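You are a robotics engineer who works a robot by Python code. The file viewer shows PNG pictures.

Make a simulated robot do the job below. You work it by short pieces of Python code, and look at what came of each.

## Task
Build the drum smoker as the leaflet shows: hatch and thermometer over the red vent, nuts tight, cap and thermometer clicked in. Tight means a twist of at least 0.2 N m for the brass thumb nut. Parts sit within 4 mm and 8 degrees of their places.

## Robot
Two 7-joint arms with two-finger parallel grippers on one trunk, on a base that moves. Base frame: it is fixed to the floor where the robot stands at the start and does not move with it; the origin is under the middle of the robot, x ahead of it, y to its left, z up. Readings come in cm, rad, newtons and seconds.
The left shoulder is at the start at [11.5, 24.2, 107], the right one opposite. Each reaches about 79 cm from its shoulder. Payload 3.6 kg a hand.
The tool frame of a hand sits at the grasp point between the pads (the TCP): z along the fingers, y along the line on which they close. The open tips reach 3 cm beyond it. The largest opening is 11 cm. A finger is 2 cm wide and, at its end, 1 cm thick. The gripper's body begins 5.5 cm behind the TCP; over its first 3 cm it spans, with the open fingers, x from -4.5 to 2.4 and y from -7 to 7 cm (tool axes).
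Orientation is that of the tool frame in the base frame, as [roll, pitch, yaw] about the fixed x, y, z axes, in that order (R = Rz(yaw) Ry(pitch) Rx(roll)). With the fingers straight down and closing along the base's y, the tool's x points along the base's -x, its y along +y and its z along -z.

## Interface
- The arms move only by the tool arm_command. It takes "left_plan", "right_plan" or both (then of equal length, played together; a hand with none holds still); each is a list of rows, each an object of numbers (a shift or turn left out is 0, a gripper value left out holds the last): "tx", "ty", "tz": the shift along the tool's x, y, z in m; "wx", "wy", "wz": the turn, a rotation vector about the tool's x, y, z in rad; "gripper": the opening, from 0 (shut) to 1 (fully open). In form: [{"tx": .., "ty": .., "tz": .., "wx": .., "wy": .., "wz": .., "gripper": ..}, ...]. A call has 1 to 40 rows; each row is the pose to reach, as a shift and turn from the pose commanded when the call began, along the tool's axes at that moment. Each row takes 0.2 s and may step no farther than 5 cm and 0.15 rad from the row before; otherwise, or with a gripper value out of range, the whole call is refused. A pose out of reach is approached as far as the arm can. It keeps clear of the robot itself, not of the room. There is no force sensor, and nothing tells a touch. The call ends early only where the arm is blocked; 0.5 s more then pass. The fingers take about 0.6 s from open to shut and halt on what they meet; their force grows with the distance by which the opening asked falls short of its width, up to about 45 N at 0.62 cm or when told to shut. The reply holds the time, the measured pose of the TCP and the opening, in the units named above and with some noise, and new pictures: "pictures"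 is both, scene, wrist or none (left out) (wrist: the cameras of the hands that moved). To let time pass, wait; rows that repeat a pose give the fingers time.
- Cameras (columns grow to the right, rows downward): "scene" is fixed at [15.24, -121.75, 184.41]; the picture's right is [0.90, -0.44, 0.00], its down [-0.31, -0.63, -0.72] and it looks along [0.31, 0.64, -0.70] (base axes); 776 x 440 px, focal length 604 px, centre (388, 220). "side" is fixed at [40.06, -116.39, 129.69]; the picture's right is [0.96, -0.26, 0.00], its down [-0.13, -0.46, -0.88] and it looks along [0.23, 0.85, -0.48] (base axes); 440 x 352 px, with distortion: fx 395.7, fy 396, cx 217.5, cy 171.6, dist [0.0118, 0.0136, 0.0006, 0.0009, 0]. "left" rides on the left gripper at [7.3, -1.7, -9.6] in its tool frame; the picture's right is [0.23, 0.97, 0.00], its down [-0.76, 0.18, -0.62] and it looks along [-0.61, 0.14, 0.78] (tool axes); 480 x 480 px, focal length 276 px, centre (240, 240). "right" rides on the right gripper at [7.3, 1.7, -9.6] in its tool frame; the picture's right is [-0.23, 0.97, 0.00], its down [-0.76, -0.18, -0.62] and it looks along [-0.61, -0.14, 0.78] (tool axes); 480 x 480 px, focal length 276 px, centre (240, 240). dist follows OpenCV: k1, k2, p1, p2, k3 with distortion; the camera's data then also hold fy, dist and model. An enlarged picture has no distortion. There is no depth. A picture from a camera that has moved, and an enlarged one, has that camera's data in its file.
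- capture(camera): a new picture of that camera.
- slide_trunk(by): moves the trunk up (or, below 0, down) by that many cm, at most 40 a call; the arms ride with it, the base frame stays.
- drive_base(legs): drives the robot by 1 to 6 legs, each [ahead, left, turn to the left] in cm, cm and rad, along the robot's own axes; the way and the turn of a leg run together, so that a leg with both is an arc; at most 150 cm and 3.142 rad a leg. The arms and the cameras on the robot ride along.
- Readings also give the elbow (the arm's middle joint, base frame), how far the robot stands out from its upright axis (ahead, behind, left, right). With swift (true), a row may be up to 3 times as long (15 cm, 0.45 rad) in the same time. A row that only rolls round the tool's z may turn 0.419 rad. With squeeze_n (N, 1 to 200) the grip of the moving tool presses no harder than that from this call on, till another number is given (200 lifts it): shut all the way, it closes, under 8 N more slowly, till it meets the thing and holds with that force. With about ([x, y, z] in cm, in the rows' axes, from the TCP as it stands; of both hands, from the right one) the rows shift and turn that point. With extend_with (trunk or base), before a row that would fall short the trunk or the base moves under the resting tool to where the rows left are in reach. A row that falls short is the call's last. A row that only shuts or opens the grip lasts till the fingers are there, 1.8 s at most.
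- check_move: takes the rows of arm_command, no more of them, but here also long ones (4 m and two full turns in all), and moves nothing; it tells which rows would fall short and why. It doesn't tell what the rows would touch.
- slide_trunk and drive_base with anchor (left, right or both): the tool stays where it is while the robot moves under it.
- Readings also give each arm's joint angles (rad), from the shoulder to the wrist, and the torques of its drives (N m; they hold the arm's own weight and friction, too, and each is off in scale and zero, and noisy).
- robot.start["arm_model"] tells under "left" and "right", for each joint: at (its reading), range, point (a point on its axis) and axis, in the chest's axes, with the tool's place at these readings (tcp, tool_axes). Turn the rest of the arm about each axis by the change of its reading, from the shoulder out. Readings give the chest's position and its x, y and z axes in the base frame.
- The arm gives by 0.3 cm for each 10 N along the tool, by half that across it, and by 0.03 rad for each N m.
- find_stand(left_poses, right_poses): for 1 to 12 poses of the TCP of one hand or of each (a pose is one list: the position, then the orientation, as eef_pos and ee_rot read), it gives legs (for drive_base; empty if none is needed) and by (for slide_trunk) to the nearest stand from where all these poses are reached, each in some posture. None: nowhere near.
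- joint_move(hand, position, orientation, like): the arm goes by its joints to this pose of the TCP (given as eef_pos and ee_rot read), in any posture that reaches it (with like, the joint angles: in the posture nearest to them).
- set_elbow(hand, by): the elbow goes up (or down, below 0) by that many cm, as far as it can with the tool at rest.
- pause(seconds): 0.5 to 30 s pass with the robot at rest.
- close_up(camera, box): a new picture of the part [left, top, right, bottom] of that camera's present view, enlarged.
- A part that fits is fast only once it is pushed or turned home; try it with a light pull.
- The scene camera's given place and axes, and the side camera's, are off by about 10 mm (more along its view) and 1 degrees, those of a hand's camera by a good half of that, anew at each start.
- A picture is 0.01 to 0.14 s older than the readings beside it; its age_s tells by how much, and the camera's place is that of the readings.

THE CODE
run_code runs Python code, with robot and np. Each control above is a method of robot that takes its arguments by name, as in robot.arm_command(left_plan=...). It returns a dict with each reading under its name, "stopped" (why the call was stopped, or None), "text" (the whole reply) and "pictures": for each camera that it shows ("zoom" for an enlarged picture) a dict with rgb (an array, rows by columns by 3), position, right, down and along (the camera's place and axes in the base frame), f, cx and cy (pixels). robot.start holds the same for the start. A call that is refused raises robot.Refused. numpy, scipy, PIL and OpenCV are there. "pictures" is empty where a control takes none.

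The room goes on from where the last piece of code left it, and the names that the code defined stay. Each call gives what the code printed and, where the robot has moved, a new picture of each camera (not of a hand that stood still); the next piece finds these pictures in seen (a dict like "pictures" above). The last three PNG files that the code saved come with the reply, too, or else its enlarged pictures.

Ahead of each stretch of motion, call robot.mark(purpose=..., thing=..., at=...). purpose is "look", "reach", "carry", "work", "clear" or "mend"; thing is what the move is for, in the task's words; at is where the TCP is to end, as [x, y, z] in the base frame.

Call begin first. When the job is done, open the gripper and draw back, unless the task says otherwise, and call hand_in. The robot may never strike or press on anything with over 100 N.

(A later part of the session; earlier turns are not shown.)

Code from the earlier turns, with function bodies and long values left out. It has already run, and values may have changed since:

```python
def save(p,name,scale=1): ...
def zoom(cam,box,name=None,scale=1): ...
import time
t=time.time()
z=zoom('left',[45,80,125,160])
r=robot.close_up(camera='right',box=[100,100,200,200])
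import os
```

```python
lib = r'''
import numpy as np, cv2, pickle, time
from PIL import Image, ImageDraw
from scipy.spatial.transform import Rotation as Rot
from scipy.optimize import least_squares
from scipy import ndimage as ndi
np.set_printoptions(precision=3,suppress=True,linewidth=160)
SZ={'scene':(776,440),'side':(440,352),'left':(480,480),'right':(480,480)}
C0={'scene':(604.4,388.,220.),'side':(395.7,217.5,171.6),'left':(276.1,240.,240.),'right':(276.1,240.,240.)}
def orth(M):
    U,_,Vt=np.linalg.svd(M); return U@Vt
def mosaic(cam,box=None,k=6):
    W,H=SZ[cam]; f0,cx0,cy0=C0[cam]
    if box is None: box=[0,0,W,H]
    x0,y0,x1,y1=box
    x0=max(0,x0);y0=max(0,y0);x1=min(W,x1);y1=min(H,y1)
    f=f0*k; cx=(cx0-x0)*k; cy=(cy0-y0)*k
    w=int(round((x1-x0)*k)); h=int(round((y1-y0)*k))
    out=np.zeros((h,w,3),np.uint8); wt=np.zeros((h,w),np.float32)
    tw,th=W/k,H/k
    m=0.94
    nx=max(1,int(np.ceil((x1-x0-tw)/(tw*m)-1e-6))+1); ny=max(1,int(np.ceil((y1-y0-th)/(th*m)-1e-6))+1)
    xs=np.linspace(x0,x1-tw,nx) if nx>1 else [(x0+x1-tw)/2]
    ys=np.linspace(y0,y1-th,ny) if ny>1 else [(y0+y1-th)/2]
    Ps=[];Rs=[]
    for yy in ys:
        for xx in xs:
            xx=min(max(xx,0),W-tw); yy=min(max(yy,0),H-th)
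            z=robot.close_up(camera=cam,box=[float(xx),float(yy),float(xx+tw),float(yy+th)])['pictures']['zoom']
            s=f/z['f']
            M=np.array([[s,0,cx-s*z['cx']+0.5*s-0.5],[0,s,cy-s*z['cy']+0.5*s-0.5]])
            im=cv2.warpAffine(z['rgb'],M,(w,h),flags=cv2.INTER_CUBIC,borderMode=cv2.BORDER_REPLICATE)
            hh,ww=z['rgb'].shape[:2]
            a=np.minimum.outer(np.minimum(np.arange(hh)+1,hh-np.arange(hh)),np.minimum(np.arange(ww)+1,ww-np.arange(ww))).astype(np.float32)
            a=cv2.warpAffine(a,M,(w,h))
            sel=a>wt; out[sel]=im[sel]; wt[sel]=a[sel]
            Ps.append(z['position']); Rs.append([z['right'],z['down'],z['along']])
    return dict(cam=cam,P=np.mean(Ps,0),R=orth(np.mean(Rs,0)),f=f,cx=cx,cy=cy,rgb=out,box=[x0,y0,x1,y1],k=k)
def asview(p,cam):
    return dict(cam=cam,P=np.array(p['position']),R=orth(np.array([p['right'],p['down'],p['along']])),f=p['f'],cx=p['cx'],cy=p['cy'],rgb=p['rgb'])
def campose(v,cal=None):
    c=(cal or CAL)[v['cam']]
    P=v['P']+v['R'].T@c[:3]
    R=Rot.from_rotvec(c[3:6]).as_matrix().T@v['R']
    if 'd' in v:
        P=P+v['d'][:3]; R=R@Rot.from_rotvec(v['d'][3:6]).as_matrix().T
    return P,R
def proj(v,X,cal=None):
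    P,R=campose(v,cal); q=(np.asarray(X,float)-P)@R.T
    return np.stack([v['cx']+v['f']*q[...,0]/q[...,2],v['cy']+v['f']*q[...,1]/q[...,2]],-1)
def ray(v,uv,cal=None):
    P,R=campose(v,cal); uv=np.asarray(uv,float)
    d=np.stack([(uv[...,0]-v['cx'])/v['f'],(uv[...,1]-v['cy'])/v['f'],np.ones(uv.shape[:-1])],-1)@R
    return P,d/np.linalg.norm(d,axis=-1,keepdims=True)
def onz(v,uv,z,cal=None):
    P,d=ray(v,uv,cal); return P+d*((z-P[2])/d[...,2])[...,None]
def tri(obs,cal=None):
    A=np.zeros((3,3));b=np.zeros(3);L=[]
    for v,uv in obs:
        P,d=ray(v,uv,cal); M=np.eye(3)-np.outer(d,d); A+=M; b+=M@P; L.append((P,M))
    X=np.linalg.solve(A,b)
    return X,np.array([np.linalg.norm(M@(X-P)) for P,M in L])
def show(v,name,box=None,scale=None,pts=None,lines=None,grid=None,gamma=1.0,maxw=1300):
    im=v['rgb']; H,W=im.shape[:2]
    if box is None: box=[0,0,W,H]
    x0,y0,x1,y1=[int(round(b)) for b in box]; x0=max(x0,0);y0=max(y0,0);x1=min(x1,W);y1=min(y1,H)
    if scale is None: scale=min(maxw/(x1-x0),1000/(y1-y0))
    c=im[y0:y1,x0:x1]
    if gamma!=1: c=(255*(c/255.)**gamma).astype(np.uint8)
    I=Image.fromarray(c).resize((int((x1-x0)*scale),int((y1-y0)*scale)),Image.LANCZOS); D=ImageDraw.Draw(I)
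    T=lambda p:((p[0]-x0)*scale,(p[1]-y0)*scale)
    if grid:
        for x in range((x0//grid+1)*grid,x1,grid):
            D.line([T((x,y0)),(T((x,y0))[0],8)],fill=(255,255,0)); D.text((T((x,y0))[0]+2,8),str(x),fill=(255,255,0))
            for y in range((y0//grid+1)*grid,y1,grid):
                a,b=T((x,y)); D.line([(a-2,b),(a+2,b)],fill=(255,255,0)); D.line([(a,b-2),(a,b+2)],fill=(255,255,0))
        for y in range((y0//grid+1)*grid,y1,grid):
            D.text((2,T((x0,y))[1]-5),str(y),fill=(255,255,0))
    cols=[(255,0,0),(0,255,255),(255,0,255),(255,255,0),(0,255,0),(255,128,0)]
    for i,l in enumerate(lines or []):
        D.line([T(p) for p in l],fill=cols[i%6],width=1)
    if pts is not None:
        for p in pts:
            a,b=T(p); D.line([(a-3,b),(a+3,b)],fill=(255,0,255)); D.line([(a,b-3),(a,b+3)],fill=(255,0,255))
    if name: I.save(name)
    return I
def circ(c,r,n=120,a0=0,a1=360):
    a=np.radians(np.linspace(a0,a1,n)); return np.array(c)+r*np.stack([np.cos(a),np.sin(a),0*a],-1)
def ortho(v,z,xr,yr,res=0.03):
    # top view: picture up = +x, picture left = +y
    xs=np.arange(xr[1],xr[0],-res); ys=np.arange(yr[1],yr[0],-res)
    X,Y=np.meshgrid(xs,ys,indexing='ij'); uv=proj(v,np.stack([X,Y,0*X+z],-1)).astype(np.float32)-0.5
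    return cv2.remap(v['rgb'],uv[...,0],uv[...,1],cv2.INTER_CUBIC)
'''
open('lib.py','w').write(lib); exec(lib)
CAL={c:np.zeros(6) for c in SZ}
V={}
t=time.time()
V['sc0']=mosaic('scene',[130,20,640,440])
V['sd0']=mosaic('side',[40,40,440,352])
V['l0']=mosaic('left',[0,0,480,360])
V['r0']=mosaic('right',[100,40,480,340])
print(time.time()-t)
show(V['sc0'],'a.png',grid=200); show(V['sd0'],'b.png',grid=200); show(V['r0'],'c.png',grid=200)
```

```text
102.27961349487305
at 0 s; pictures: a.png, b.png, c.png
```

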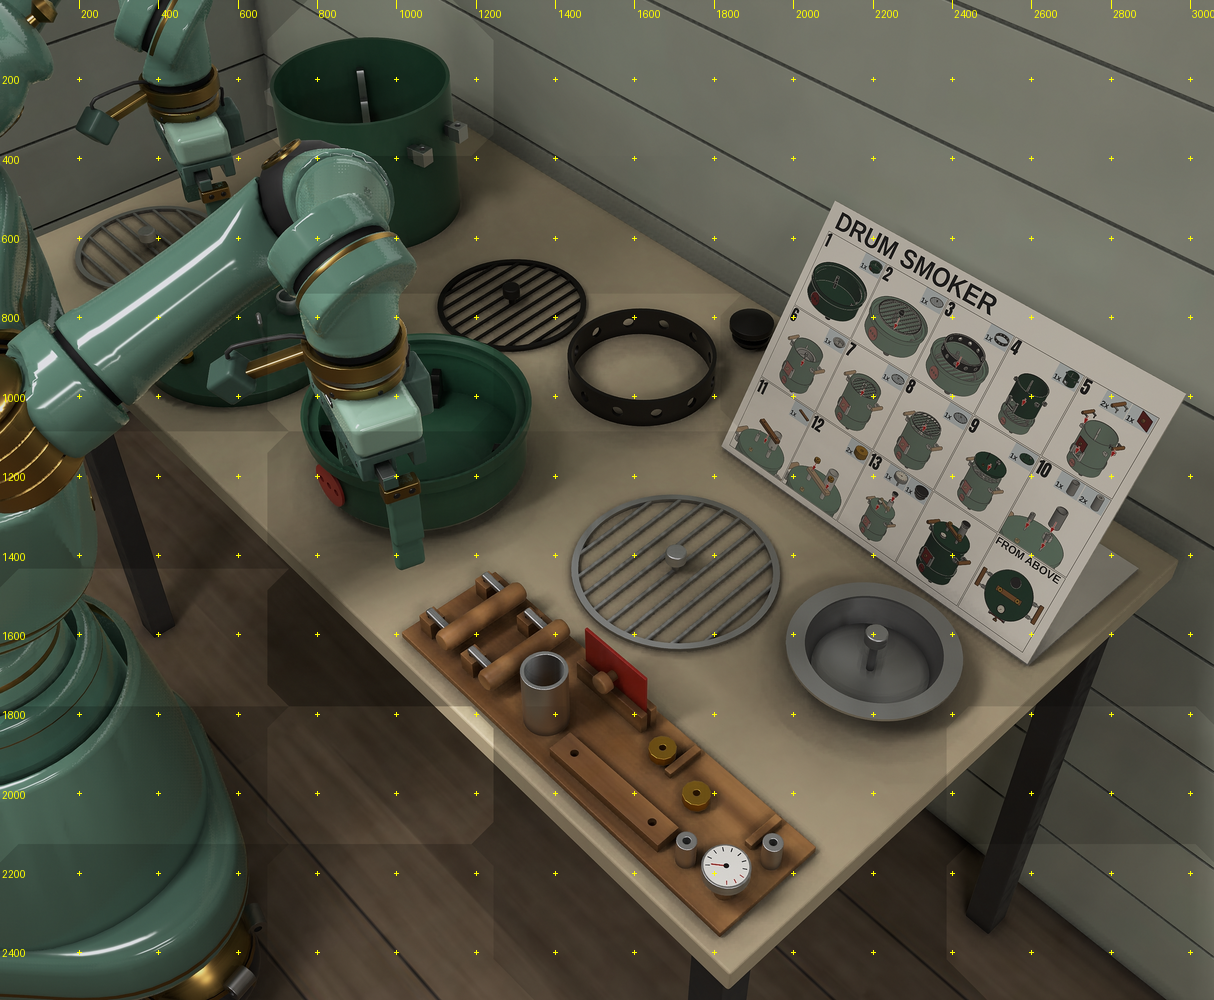

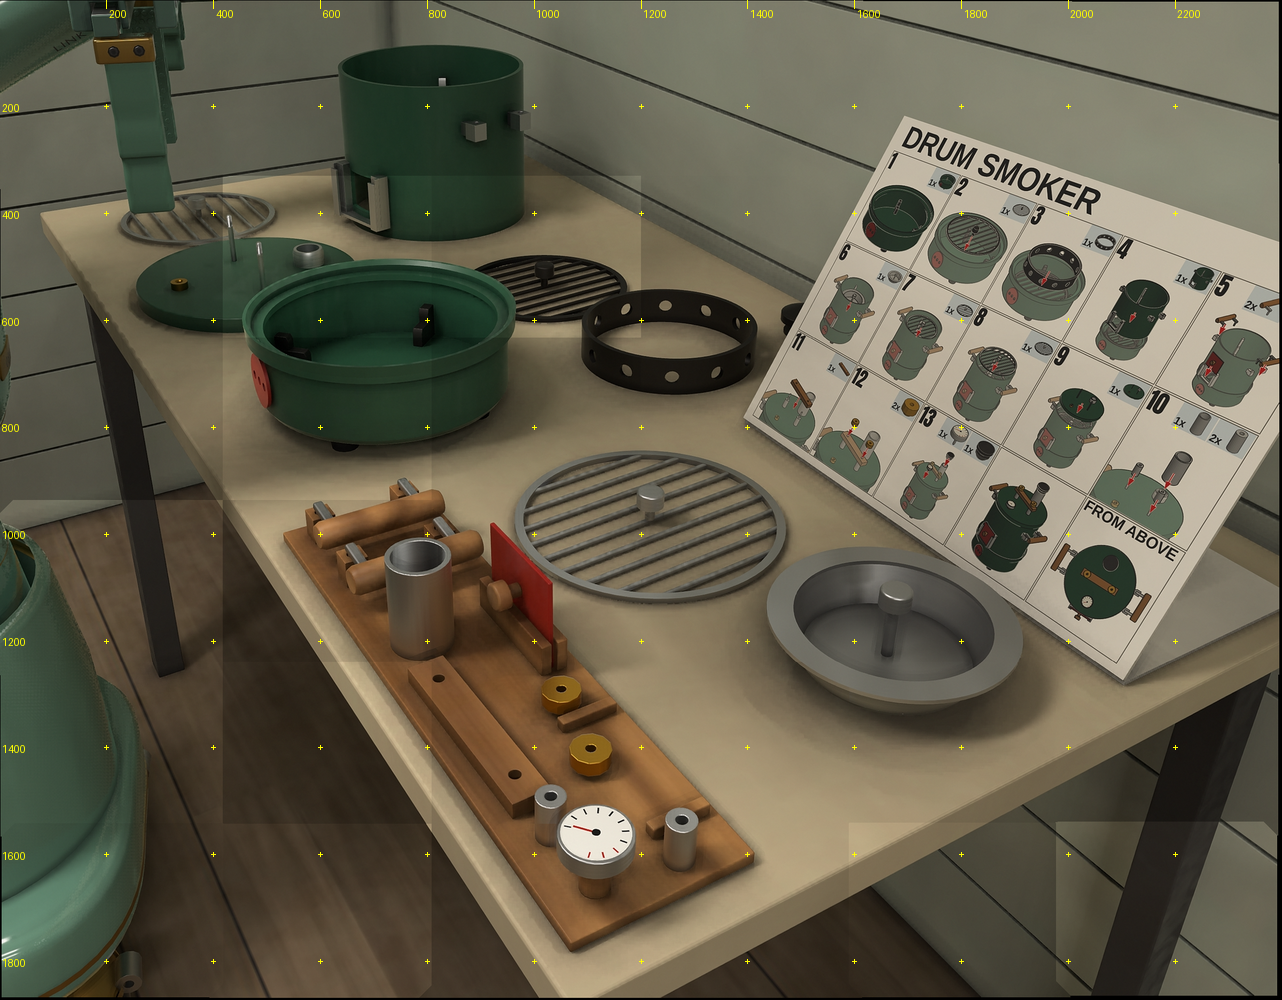

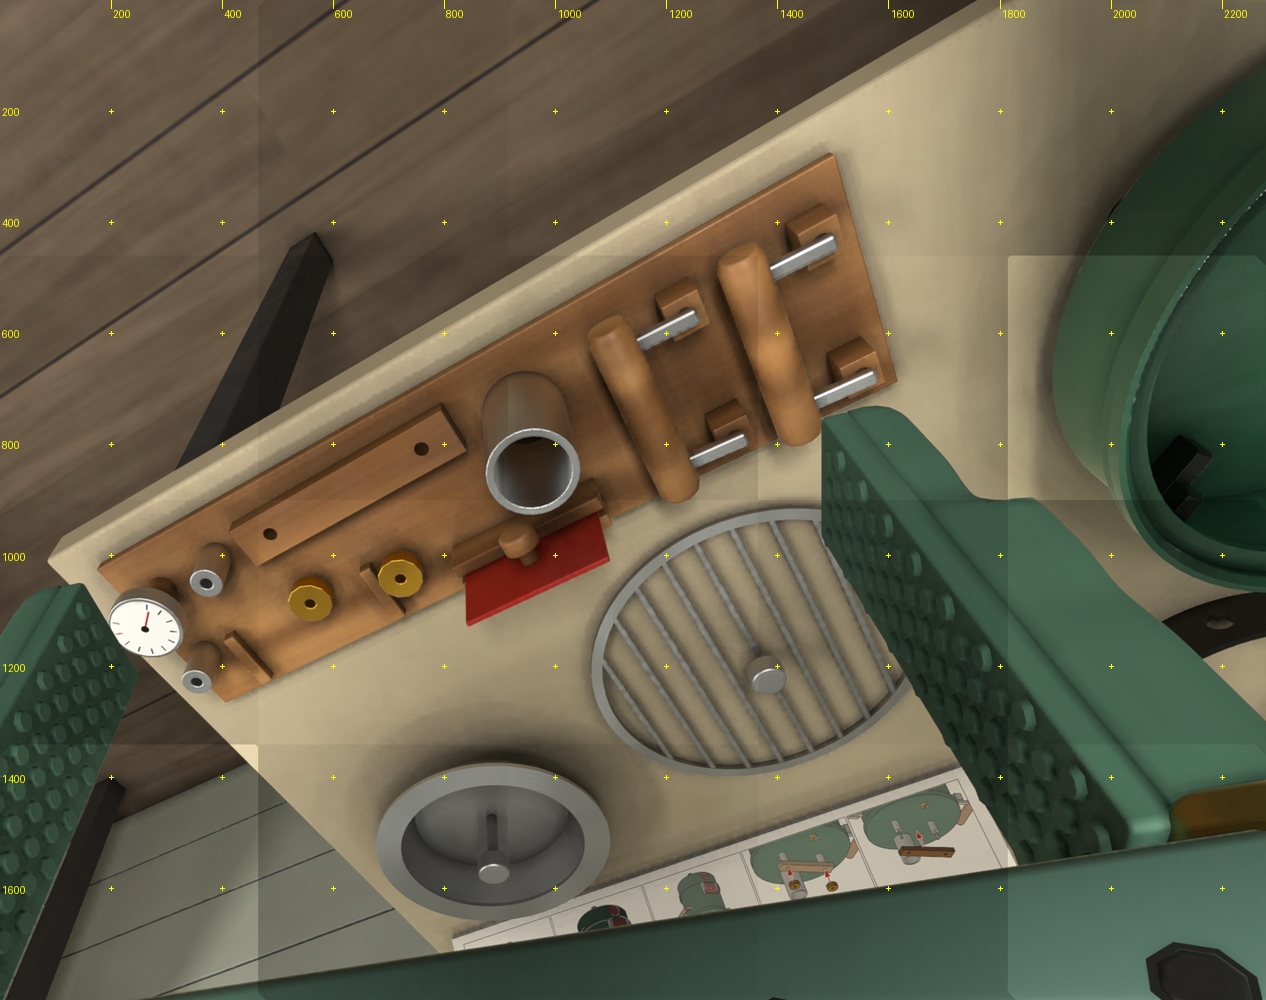

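```python
pickle.dump(V,open('V0.pkl','wb'))
show(V['l0'],'a.png',grid=200)
show(V['sd0'],'b.png',box=[200,50,1250,900],grid=100)
show(V['sc0'],'c.png',box=[150,50,1450,1100],grid=100)
```

```text
at 0 s; pictures: a.png, b.png, c.png
```

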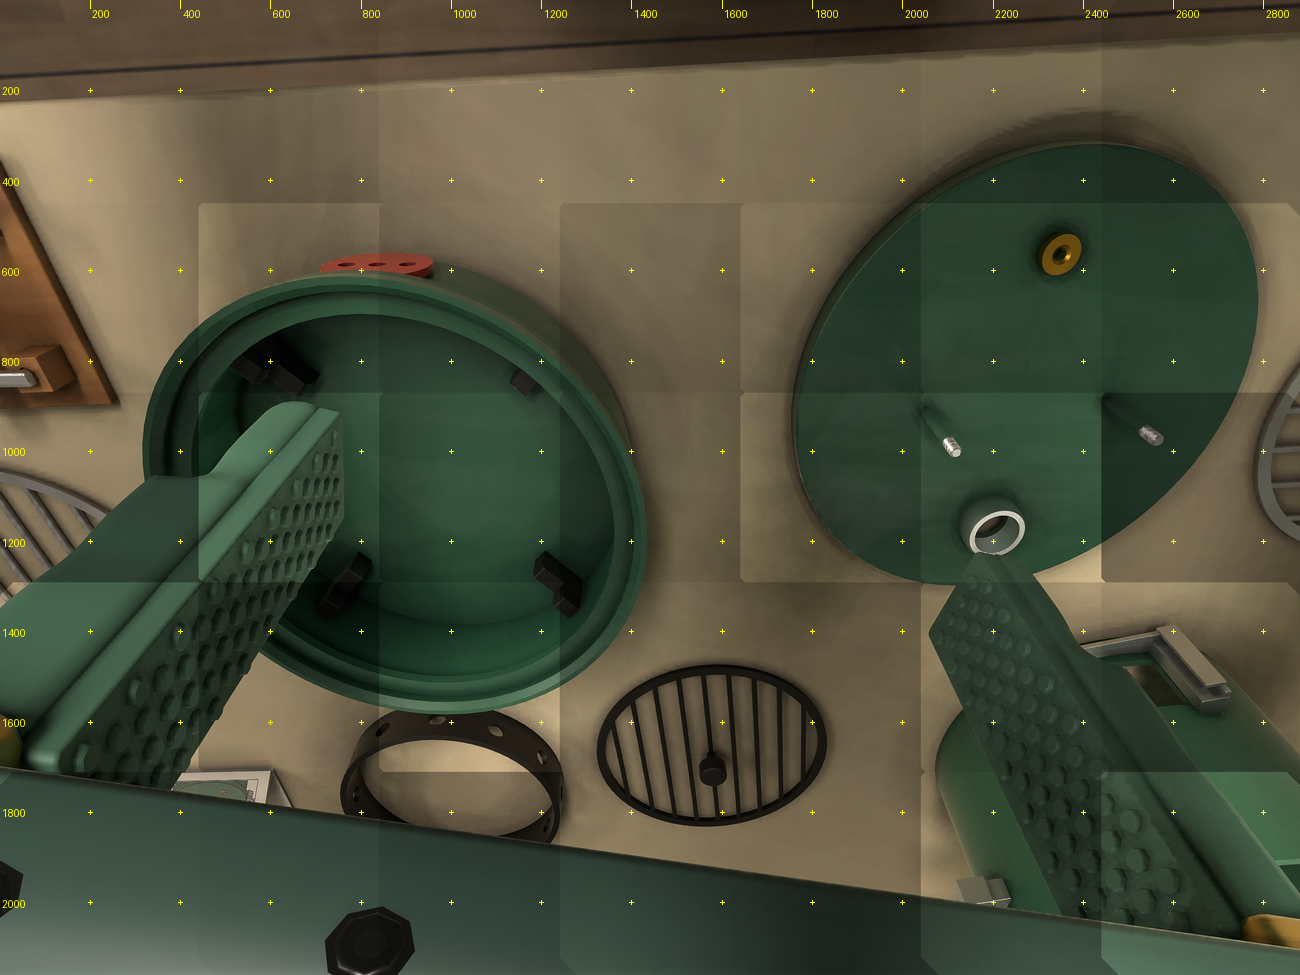

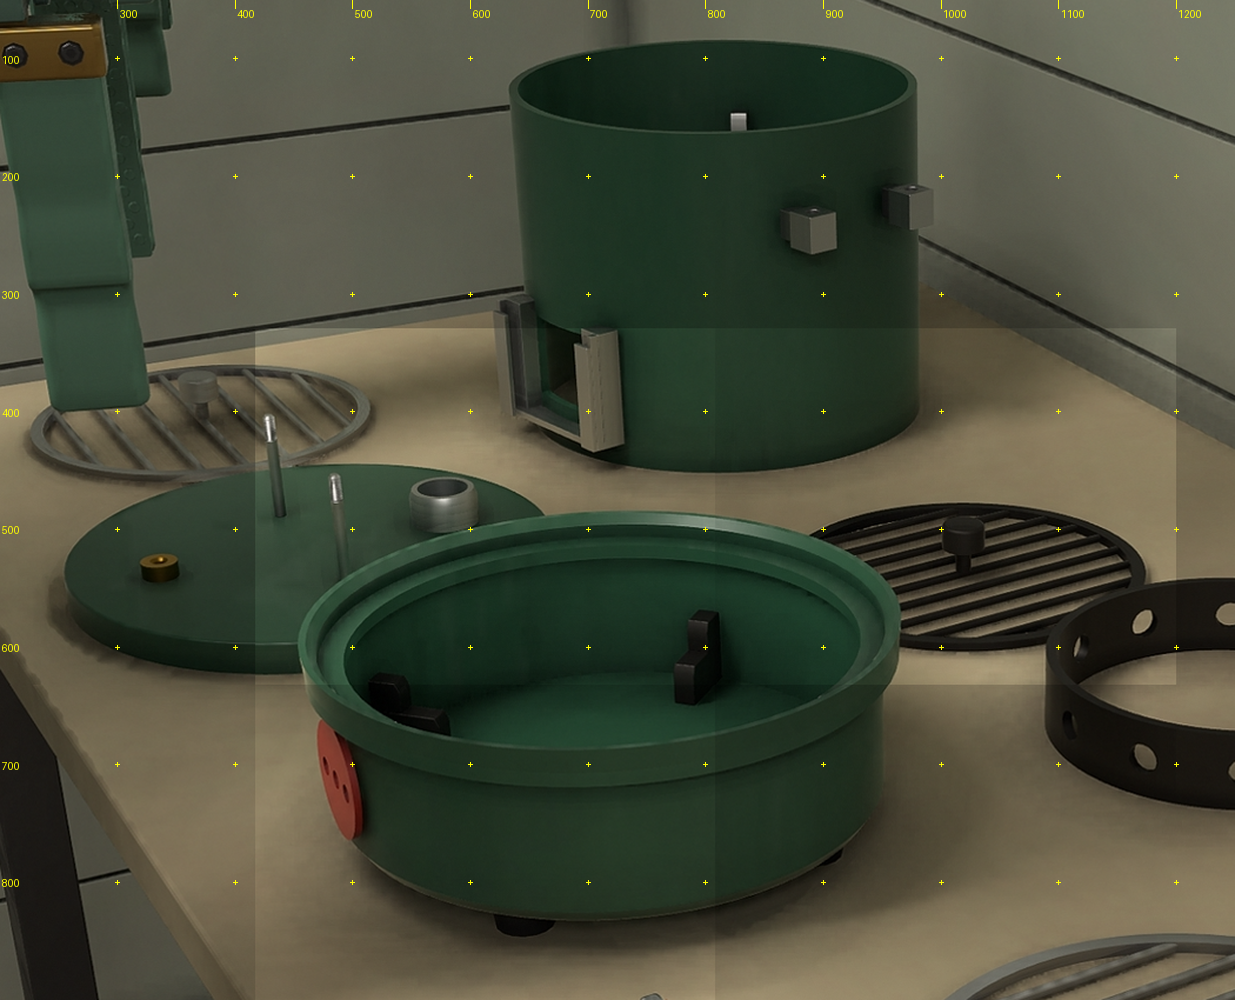

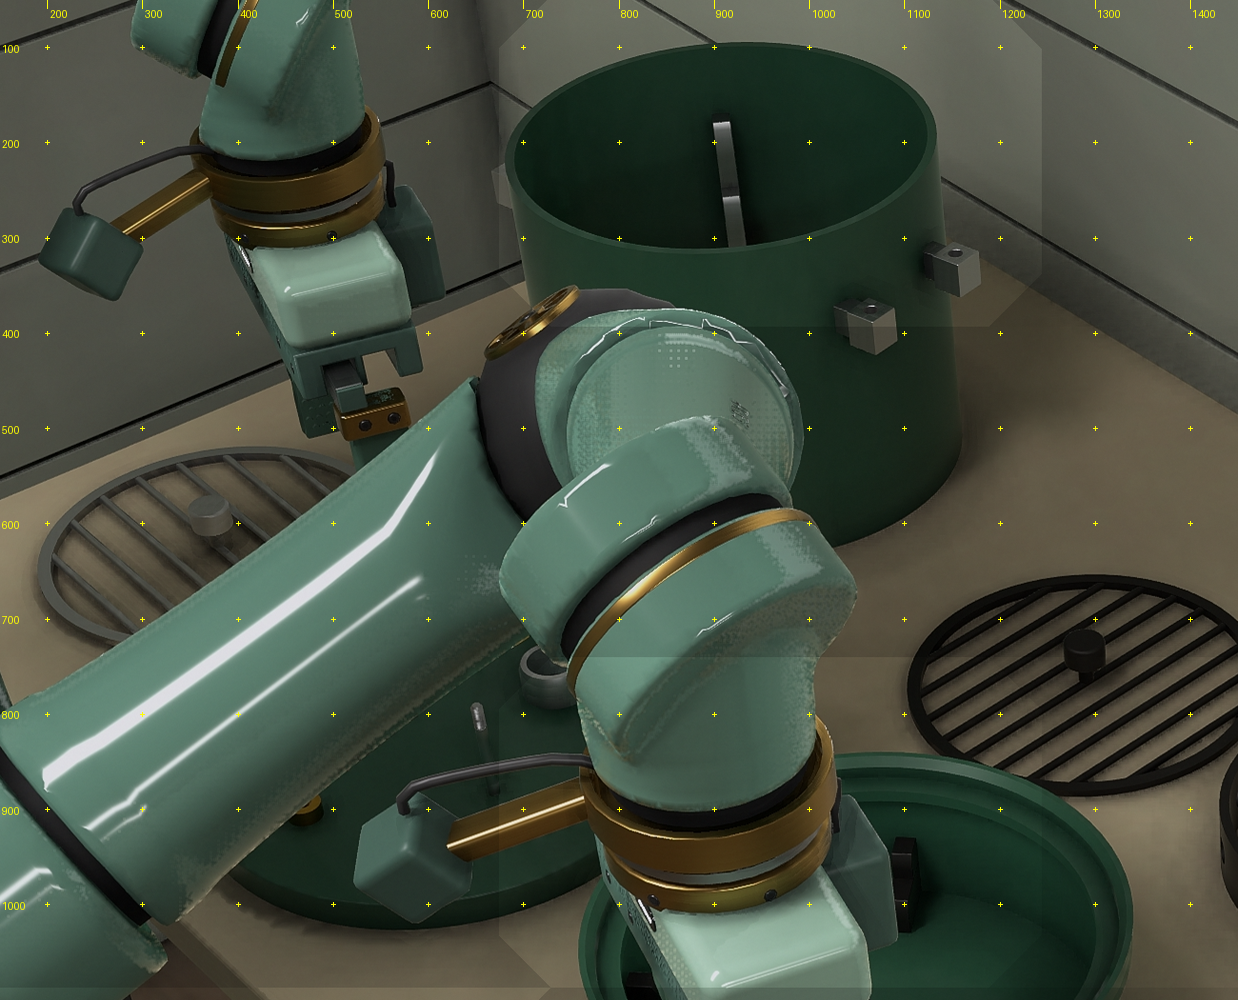

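```python
lib2=r'''
def montage(items,name,h=24,s=4,cols=7,gamma=0.7):
    n=len(items); w=2*h*s; rows=(n+cols-1)//cols
    I=Image.new('RGB',(min(n,cols)*w,rows*w)); D=ImageDraw.Draw(I)
    for i,(lab,v,uv) in enumerate(items):
        M=np.array([[s,0,w/2-s*uv[0]+0.5*s-0.5],[0,s,w/2-s*uv[1]+0.5*s-0.5]],float)
        c=cv2.warpAffine(v['rgb'],M,(w,w),flags=cv2.INTER_CUBIC); c=(255*(c/255.)**gamma).astype(np.uint8)
        x,y=(i%cols)*w,(i//cols)*w; I.paste(Image.fromarray(c),(x,y))
        D.line([(x+w/2-5,y+w/2),(x+w/2+5,y+w/2)],fill=(255,0,255)); D.line([(x+w/2,y+w/2-5),(x+w/2,y+w/2+5)],fill=(255,0,255))
        D.text((x+2,y+2),lab,fill=(0,255,255)); D.rectangle([x,y,x+w-1,y+w-1],outline=(0,0,0))
    I.save(name)
def blob(v,uv,h=20,dark=True,frac=0.5):
    uv=np.array(uv,float)
    for it in range(2):
        x0,y0=int(uv[0]-h),int(uv[1]-h); g=v['rgb'][y0:y0+2*h,x0:x0+2*h].astype(float).max(2)
        g=ndi.gaussian_filter(g,0.7)
        if not dark: g=255-g
        c=g[h-3:h+3,h-3:h+3]; lo=c.min(); hi=np.percentile(g,70)
        L,n=ndi.label(g<lo+frac*(hi-lo)); iy,ix=np.unravel_index(c.argmin(),c.shape)
        m=ndi.binary_fill_holes(L==L[h-3+iy,h-3+ix]); yy,xx=np.nonzero(m); uv=np.array([x0+xx.mean()+.5,y0+yy.mean()+.5])
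    return uv
def edges(v,uv,nrm,w=8,sign=0,sig=0.9,tl=2):
    # search along normals for strongest colour edge; returns points, strength
    if '_f' not in v: v['_f']=np.sqrt(v['rgb'].astype(np.float32))*16
    s=np.arange(-w-3,w+3.01,0.5); tg=np.stack([-nrm[:,1],nrm[:,0]],1); pr=0
    for t in np.linspace(-tl,tl,5):
        P=(uv+t*tg)[:,None,:]+s[None,:,None]*nrm[:,None,:]-0.5
        pr=pr+cv2.remap(v['_f'],P[...,0].astype(np.float32),P[...,1].astype(np.float32),cv2.INTER_LINEAR)/5
    g=ndi.gaussian_filter1d(pr,sig*2,axis=1,order=1)*2
    m=np.linalg.norm(g,axis=2)
    if sign: m=m*(np.sign(g.sum(2))==sign)
    m[:,:6]=0; m[:,-6:]=0
    i=np.clip(m.argmax(1),1,len(s)-2); a=np.arange(len(uv)); m0,m1,m2=m[a,i-1],m[a,i],m[a,i+1]
    d=np.clip(0.5*(m0-m2)/(m0-2*m1+m2-1e-9),-1,1)
    H,W=v['rgb'].shape[:2]; ok=(uv[:,0]>w)&(uv[:,0]<W-w)&(uv[:,1]>w)&(uv[:,1]<H-w)&(m0>0)&(m2>0)
    return uv+nrm*(s[i]+0.5*d)[:,None], m1*ok
def circ_edges(v,c,r,w=8,sign=0,arcs=[(0,360)],n=90,thr=2):
    a=np.concatenate([np.arange(a0,a1,360/n) for a0,a1 in arcs]); a=np.radians(a)
    e=np.stack([np.cos(a),np.sin(a),0*a],1); X=np.array(c)+r*e
    uv=proj(v,X); t=proj(v,X+0.01*np.stack([-e[:,1],e[:,0],0*a],1))-uv; t/=np.linalg.norm(t,axis=1)[:,None]
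    nrm=np.stack([t[:,1],-t[:,0]],1); o=proj(v,X+0.01*e)-uv; nrm*=np.sign((nrm*o).sum(1))[:,None]
    p,m=edges(v,uv,nrm,w,sign); return p[m>thr]
def circ_res(v,p,c,r,cal=None):
    # signed pixel distance of points p from projected horizontal circle
    X=onz(v,p,c[2],cal); e=X-np.array(c); e/=np.linalg.norm(e,axis=1)[:,None]; Q=np.array(c)+r*e
    uv=proj(v,Q,cal); t=proj(v,Q+0.01*np.stack([-e[:,1],e[:,0],0*e[:,0]],1),cal)-uv; t/=np.linalg.norm(t,axis=1)[:,None]
    return (p-uv)[:,0]*t[:,1]-(p-uv)[:,1]*t[:,0]
def fitcirc(specs,c,r,ws=(10,5,3),fixz=False,fixr=False,verbose=True,n=90):
    # specs: list of (view, arcs, sign)
    x=np.array([*c,r],float); x0=x.copy(); free=[0,1]+([] if fixz else [2])+([] if fixr else [3])
    for w in ws:
        O=[(v,circ_edges(v,x[:3],x[3],w,sg,arcs or [(0,360)],n=n)) for v,arcs,sg in specs]
        def F(y):
            z=x.copy(); z[free]=y; return np.concatenate([circ_res(v,p,z[:3],z[3]) for v,p in O if len(p)])
        s=least_squares(F,x[free],loss='cauchy',f_scale=max(0.7,w/6)); x[free]=s.x
    if verbose: print('circle',x,[(len(p),round(float(np.median(np.abs(circ_res(v,p,x[:3],x[3])))),2)) for v,p in O if len(p)])
    return x,O
'''
open('lib2.py','w').write(lib2); exec(lib2)
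PT={
'thermo':{'sc0':(1829.5,2182),'sd0':(1116,1558),'r0':(261,1132)},
'nut1':{'sc0':(1668,1885),'sd0':(1050,1290),'r0':(720,1040)},
'nut2':{'sc0':(1754,1998),'sd0':(1105,1400),'r0':(558,1085)},
'sp1':{'sc0':(1729,2122),'sd0':(1030,1490),'r0':(371,1049)},
'sp2':{'sc0':(1948,2127),'sd0':(1275,1535),'r0':(353,1228)},
'bar1':{'sc0':(1446,1898),'sd0':(820,1269),'r0':(758,808)},
'bar2':{'sc0':(1643,2071),'sd0':(962,1449),'r0':(486,961)}}
for k in PT:
    for vn in PT[k]: PT[k][vn]=blob(V[vn],PT[k][vn],h=16)
PT.update({
'pank':{'sc0':(2208,1595),'sd0':(1677,1103),'r0':(889,1571)},
'g2k':{'sc0':(1704,1389),'sd0':(1217,921),'r0':(1384,1226)},
'blk':{'sc0':(1288,723),'sd0':(1019,495),'l0':(1579,1717)},
'sock1':{'sc0':(1064,375),'sd0':(893,229)},'sock2':{'sc0':(1153,316),'sd0':(976,209)},
'studR':{'sc0':(651,792),'sd0':(485,455),'l0':(2116,999)},'studL':{'sd0':(429,405),'l0':(2563,973)},
'brass':{'sd0':(337,526),'l0':(2350,563)},'g1k':{'sc0':(370,580),'sd0':(368,373)},
'vent':{'sc0':(831,1222),'sd0':(486,712),'l0':(835,585)},
'leafBL':{'sc0':(1817,1124),'sd0':(1393,782),'r0':(1730,1380),'l0':(605,1703)},
'boardA':{'sc0':(1240,1442),'r0':(1614,685),'l0':(258,895)},
'boardB':{'sc0':(1012,1598),'sd0':(530,1004),'r0':(1500,278)},
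})
def mont_pts(keys,name):
    montage([(k+' '+vn,V[vn],PT[k][vn]) for k in keys for vn in PT[k]],name,cols=6)
ks=list(PT); mont_pts(ks[:7],'a.png'); mont_pts(ks[7:],'b.png')
for k in PT: print(k,*tri([(V[vn],uv) for vn,uv in PT[k].items()]))
```

```text
thermo [ 52.765 -70.354  79.412] [1.995 1.331 0.775]
nut1 [ 54.489 -56.116  76.745] [2.141 1.516 0.71 ]
nut2 [ 54.879 -61.709  76.805] [2.082 1.448 0.731]
sp1 [ 51.32  -66.306  78.331] [2.036 1.373 0.756]
sp2 [ 57.72  -69.707  78.364] [2.002 1.371 0.769]
bar1 [ 47.251 -52.878  76.382] [2.172 1.527 0.705]
bar2 [ 50.135 -62.399  76.505] [2.073 1.408 0.742]
pank [ 77.188 -55.745  80.124] [2.148 1.746 0.641]
g2k [ 66.778 -35.9    77.199] [2.351 1.863 0.572]
blk [70.058 13.235 76.817] [2.926 2.583 0.407]
sock1 [66.573 32.937 87.176] [2.991 2.991]
sock2 [72.709 35.963 87.294] [3.053 3.053]
studR [39.532 17.431 80.411] [2.874 2.516 0.417]
studL [38.113 27.553 80.37 ] [1.15 1.15]
brass [31.885 19.722 76.398] [1.26 1.26]
g1k [32.464 50.747 74.509] [2.948 2.948]
vent [ 37.947 -12.433  78.88 ] [2.381 2.214 0.306]
leafBL [ 80.196 -22.146  74.737] [2.694 2.116 0.549 0.217]
boardA [ 48.94  -28.315  75.645] [1.865 1.244 0.871]
boardB [ 38.612 -31.278  74.422] [2.381 1.77  0.723]
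at 0 s; pictures: a.png, b.png
```

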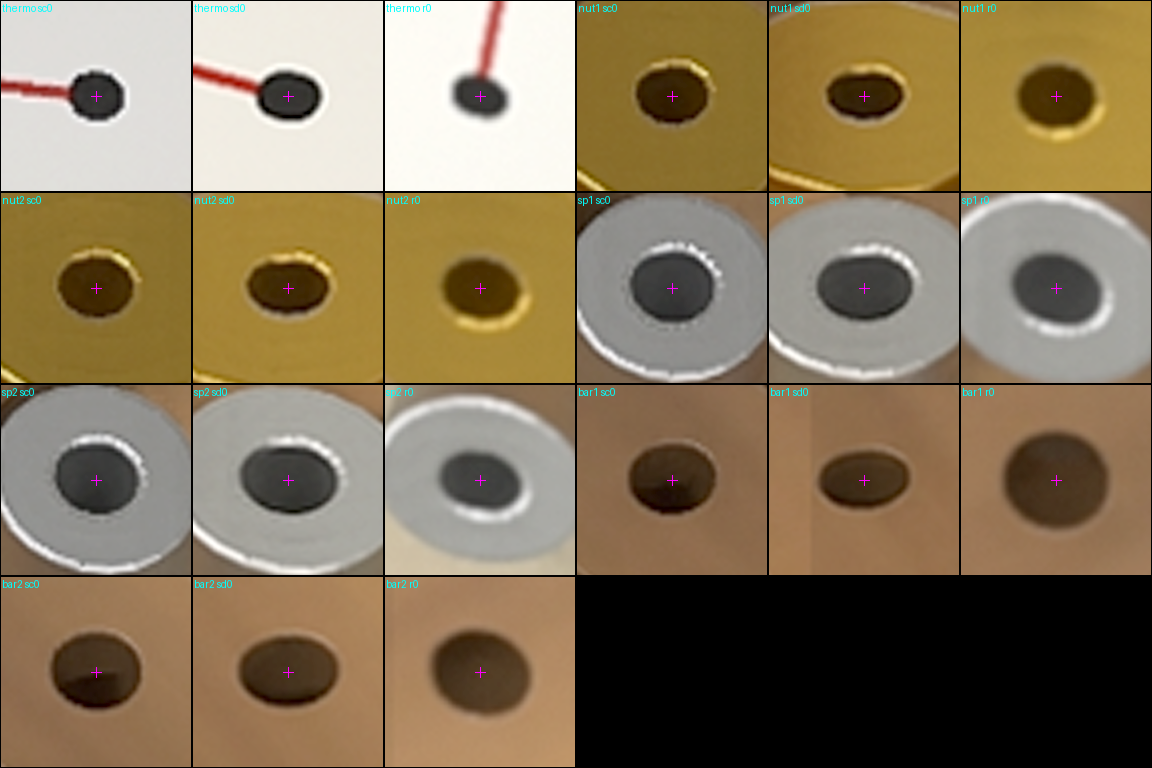

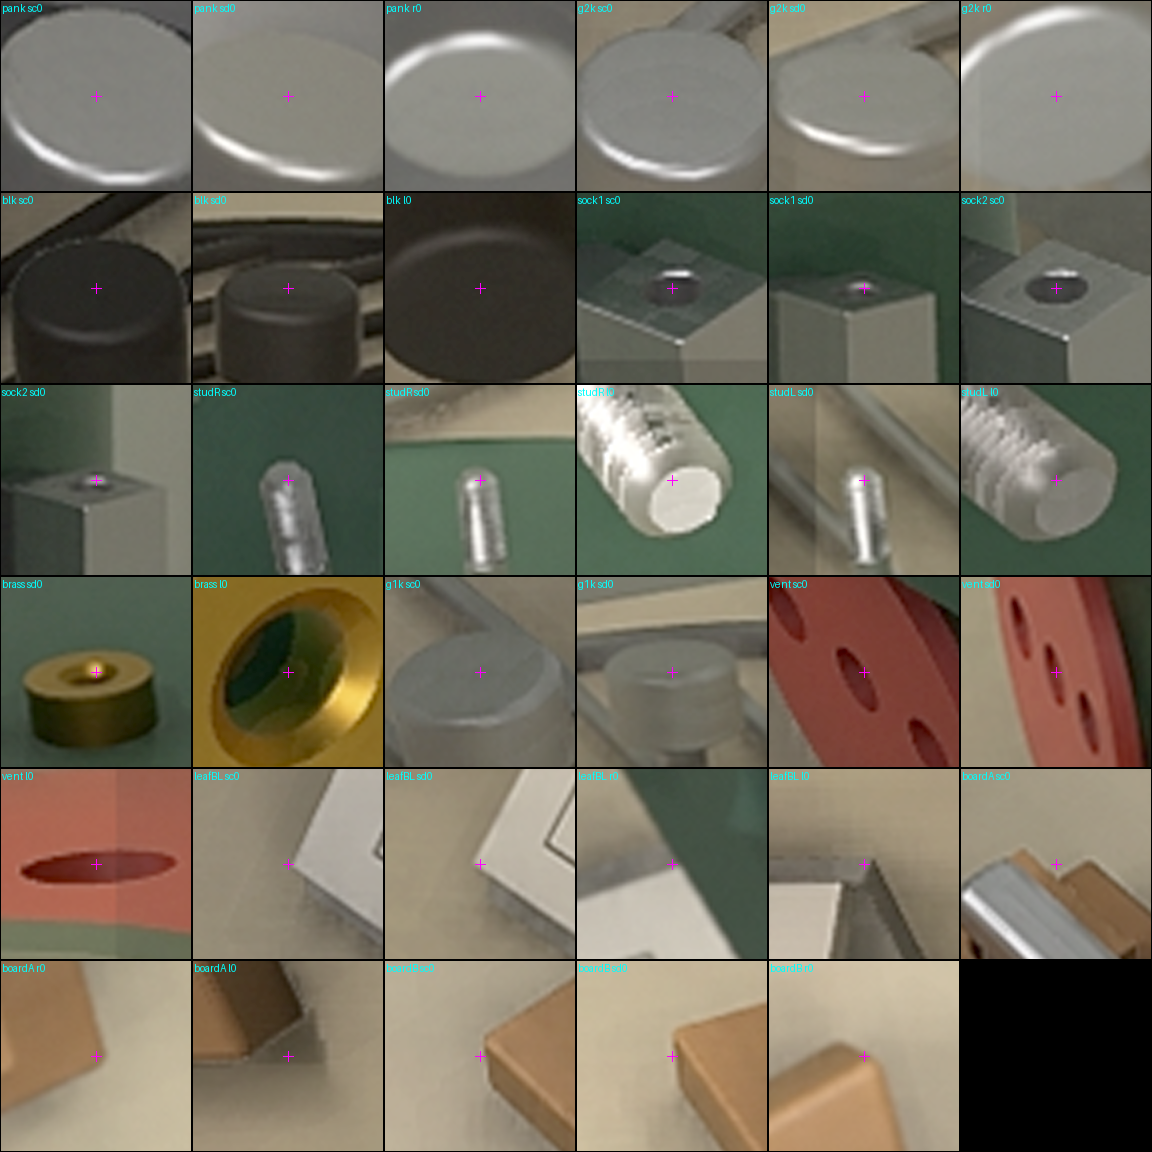

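```python
off={'pank':{'sc0':(1.2,-.7),'sd0':(2,1.5),'r0':(.5,2.3)},'g2k':{'sc0':(.2,1),'sd0':(.5,.5),'r0':(4.5,1)},
'blk':{'sc0':(1,0),'sd0':(.5,.7),'l0':(1,4)},'sock1':{'sd0':(-.7,1.2)},'sock2':{'sd0':(-.5,1)},
'studR':{'sc0':(-.7,-2.5),'sd0':(-.5,-2),'l0':(3.5,4.8)},'studL':{'sd0':(-.2,-2),'l0':(3.5,5.5)},
'brass':{'sd0':(-1.7,.3),'l0':(2.2,1.5)},'g1k':{'sc0':(-1.5,.7),'sd0':(-.2,-2.2)},
'vent':{'sc0':(-1.5,1.7),'sd0':(-.5,1),'l0':(.5,.7)},'leafBL':{'sc0':(.7,0),'sd0':(-1,-.5),'l0':(-5.7,5)},
'boardA':{'sc0':(8.5,-.7),'r0':(2,.7),'l0':(-10.7,-.2)},'boardB':{'sc0':(1.7,-4),'sd0':(1.2,-6.2),'r0':(3.2,2.2)}}
for k in off:
    for vn in off[k]: PT[k][vn]=np.array(PT[k][vn])+off[k][vn]
del PT['leafBL']['r0']
lib3=r'''
CAMS=['scene','side','left','right']
PRI={'scene':[1,1,1.5,.0175,.0175,.0175],'side':[1,1,1.5,.0175,.0175,.0175],'left':[.4,.4,.5,.008,.008,.008],'right':[.4,.4,.5,.008,.008,.008]}
def BA(PT,CI={},extra=None,verbose=True,sp=1.0,vd=(0.02,0.0008)):
    from scipy.sparse import lil_matrix
    pk=list(PT); ck=list(CI)
    hv=sorted({vn for k in pk for vn in PT[k] if V[vn]['cam'] in('left','right')}|{vn for k in ck for vn in CI[k]['obs'] if V[vn]['cam'] in('left','right')})
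    x0=np.concatenate([CAL[c] for c in CAMS]+[V[h].get('d',np.zeros(6)) for h in hv]+[tri([(V[vn],uv) for vn,uv in PT[k].items()])[0] for k in pk]+[CI[k]['x'] for k in ck])
    def un(x):
        cal={c:x[6*i:6*i+6] for i,c in enumerate(CAMS)}; o=24
        for h in hv: V[h]['d']=x[o:o+6].copy(); o+=6
        X={k:x[o+3*i:o+3*i+3] for i,k in enumerate(pk)}; o+=3*len(pk)
        C={k:x[o+4*i:o+4*i+4] for i,k in enumerate(ck)}
        return cal,X,C
    def F(x):
        cal,X,C=un(x); r=[cal[c]/PRI[c] for c in CAMS]
        r+=[V[h]['d']/np.repeat(vd,3) for h in hv]
        for vn in V:
            ks=[k for k in pk if vn in PT[k]]
            if ks: r.append(((proj(V[vn],np.array([X[k] for k in ks]),cal)-np.array([PT[k][vn] for k in ks]))/sp).ravel())
        for k in ck:
            for vn,p in CI[k]['obs'].items():
                r.append(circ_res(V[vn],p,C[k][:3],C[k][3],cal)/sp*min(1,np.sqrt(8/len(p))))
        if extra: r.append(extra(cal,X,C))
        return np.concatenate(r)
    s=least_squares(F,x0,loss='soft_l1',f_scale=2.0,x_scale='jac',max_nfev=30)
    cal,X,C=un(s.x)
    for c in CAMS: CAL[c]=cal[c].copy()
    for k in ck: CI[k]['x']=C[k].copy()
    try: sd=np.sqrt(np.diag(np.linalg.inv(s.jac.T@s.jac)))
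    except Exception: sd=np.zeros(len(s.x))
    if verbose:
        for i,c in enumerate(CAMS): print(c,CAL[c][:3],np.degrees(CAL[c][3:]),'sd',sd[6*i:6*i+3],np.degrees(sd[6*i+3:6*i+6]))
        for h in hv: print(h,V[h]['d'][:3],V[h]['d'][3:]*1000)
        for k in pk: print(k,X[k],{vn:round(float(np.linalg.norm(proj(V[vn],X[k])-uv)),1) for vn,uv in PT[k].items()})
        for k in ck: print(k,C[k],{vn:round(float(np.median(np.abs(circ_res(V[vn],p,C[k][:3],C[k][3])))),1) for vn,p in CI[k]['obs'].items()})
    return {k:X[k].copy() for k in pk}
'''
open('lib3.py','w').write(lib3); exec(lib3)
def ex(cal,X,C):
    return np.array([(X['nut1'][2]-X['nut2'][2])/.02,(X['sp1'][2]-X['sp2'][2])/.02,(X['bar1'][2]-X['bar2'][2])/.02,(X['studL'][2]-X['studR'][2])/.02,(X['sock1'][2]-X['sock2'][2])/.02,(X['boardA'][2]-X['boardB'][2])/.05])
XP=BA(PT,extra=ex)
```

```text
scene [ 1.509 -0.425 -0.737] [0.245 0.468 0.559] sd [0.645 0.594 0.977] [0.241 0.265 0.252]
side [-0.62  -0.302 -0.331] [ 0.002 -0.542 -0.643] sd [0.548 0.492 0.724] [0.214 0.26  0.243]
left [-0.189 -0.078  0.274] [-0.299  0.317 -0.11 ] sd [0.377 0.318 0.388] [0.304 0.288 0.249]
right [ 0.177 -0.144 -0.275] [ 0.174 -0.023  0.561] sd [0.33  0.306 0.351] [0.285 0.285 0.245]
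l0 [ 0. -0. -0.] [ 0.04  -0.042  0.048]
r0 [-0.     0.001  0.   ] [ 0.054  0.018 -0.068]
thermo [ 53.109 -70.341  79.424] {'sc0': 0.2, 'sd0': 0.1, 'r0': 0.1}
nut1 [ 54.854 -56.027  76.852] {'sc0': 0.1, 'sd0': 0.2, 'r0': 0.1}
nut2 [ 55.25  -61.639  76.853] {'sc0': 0.1, 'sd0': 0.1, 'r0': 0.1}
sp1 [ 51.656 -66.262  78.365] {'sc0': 0.1, 'sd0': 0.1, 'r0': 0.1}
sp2 [ 58.112 -69.694  78.364] {'sc0': 0.2, 'sd0': 0.1, 'r0': 0.1}
bar1 [ 47.557 -52.776  76.554] {'sc0': 0.2, 'sd0': 0.2, 'r0': 0.1}
bar2 [ 50.467 -62.324  76.556] {'sc0': 0.1, 'sd0': 0.1, 'r0': 0.2}
pank [ 77.858 -55.693  80.199] {'sc0': 0.4, 'sd0': 0.3, 'r0': 0.4}
g2k [ 67.312 -35.65   77.354] {'sc0': 0.3, 'sd0': 0.9, 'r0': 0.6}
blk [70.529 13.325 77.328] {'sc0': 0.5, 'sd0': 0.5, 'l0': 0.4}
sock1 [66.254 29.725 89.32 ] {'sc0': 0.4, 'sd0': 0.5}
sock2 [72.364 32.995 89.322] {'sc0': 0.4, 'sd0': 0.7}
studR [39.784 16.766 81.543] {'sc0': 0.2, 'sd0': 0.4, 'l0': 0.2}
studL [36.885 26.327 81.543] {'sd0': 0.5, 'l0': 0.1}
brass [30.821 19.268 76.898] {'sd0': 0.2, 'l0': 0.1}
g1k [32.789 46.236 77.361] {'sc0': 0.2, 'sd0': 0.3}
vent [ 38.322 -12.443  79.328] {'sc0': 0.5, 'sd0': 0.2, 'l0': 0.2}
leafBL [ 80.718 -21.821  75.031] {'sc0': 0.3, 'sd0': 0.3, 'l0': 0.3}
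boardA [ 50.304 -28.129  75.297] {'sc0': 0.6, 'r0': 0.5, 'l0': 0.0}
boardB [ 38.918 -31.364  75.3  ] {'sc0': 0.4, 'sd0': 0.3, 'r0': 0.1}
at 0 s; pictures: none, as the robot has not moved
```

```python
def pts_circ(obs,z0):
    # obs: list of (view name, list of uv)
    X=np.concatenate([onz(V[vn],np.array(p,float),z0) for vn,p in obs]); c=X.mean(0); r=np.linalg.norm(X-c,axis=1).mean()
    s=least_squares(lambda x:np.concatenate([circ_res(V[vn],np.array(p,float),x[:3],x[3]) for vn,p in obs]),[*c,r]); print(s.x,np.abs(s.fun).max()); return s.x
def sdp(p): return [(200+x/1.1765,50+y/1.1765) for x,y in p]
def scp(p): return [(150+x/.9524,50+y/.9524) for x,y in p]
def lp(p): return [(x/.4514,y/.4514) for x,y in p]
def SC(p): return [(x/.3968,y/.3968) for x,y in p]
def SD(p): return [(x/.5342,y/.5342) for x,y in p]
def RP(p): return [(x/.5556,y/.5556) for x,y in p]
G={}
G['drum']=pts_circ([('sd0',sdp([(509,90),(715,40),(917,85),(700,134)])),('sc0',scp([(505,160),(745,42),(937,135),(700,253)]))],92)
G['bowl']=pts_circ([('sd0',sdp([(298,645),(620,511),(901,620),(560,750)])),('l0',lp([(143,460),(360,276),(646,540),(450,713)]))],83)
G['lid']=pts_circ([('sd0',sdp([(65,572),(340,464),(270,645)])),('l0',lp([(797,430),(1095,144),(1258,295),(950,585)]))],76)
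G['blg']=pts_circ([('sc0',SC([(437,305),(515,258),(587,302),(510,350)])),('l0',lp([(597,745),(720,664),(827,740),(705,826)]))],75)
G['ring']=pts_circ([('sc0',SC([(567,355),(640,308),(717,358),(640,405)])),('sd0',SD([(582,322),(665,289),(757,325),(670,363)]))],78)
G['g2']=pts_circ([('sc0',SC([(571,570),(672,494),(781,572),(678,648)])),('r0',RP([(591,668),(810,507),(735,775)]))],75)
G['pan']=pts_circ([('sc0',SC([(786,645),(868,582),(963,657),(880,719)])),('r0',RP([(376,842),(495,763),(610,840),(495,920)]))],78)
G['g1']=pts_circ([('sc0',scp([(37,570),(265,447),(120,640)])),('sd0',sdp([(27,435),(230,366),(372,408),(170,478)]))],75)
G['chim']=pts_circ([('sc0',SC([(520,670),(544,652),(568,670),(544,689)])),('r0',RP([(486,470),(535,428),(580,468),(532,514)]))],82)
G['collar']=pts_circ([('sd0',sdp([(412,489),(443,477),(474,488),(443,500)])),('l0',lp([(969,537),(1003,510),(1025,528),(990,556)]))],78)
for vn,nm in [('sd0','a.png'),('l0','b.png'),('sc0','c.png')]:
    show(V[vn],nm,lines=[proj(V[vn],circ(g[:3],g[3])) for g in G.values()])
```

```text
[63.163 42.629 93.373 11.453] 0.9834455529577224
[49.704 -9.67  83.986 12.263] 0.8806072203681865
[38.254 21.523 75.967 12.157] 0.658448384143226
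[70.474 13.344 74.819  9.435] 3.1327722279283496
[78.598 -6.477 77.872  8.84 ] 2.047889058220366
[ 67.321 -35.645  74.885  10.819] 3.535829386305518
[ 77.871 -55.683  77.883   8.385] 2.9116414977860754
[32.741 46.37  74.822  9.619] 2.7050358057246213
[ 47.315 -47.166  82.373   2.172] 1.491688929811467
[45.152 23.569 77.807  1.608] 0.8891408991746462
at 0 s; pictures: a.png, b.png, c.png
```

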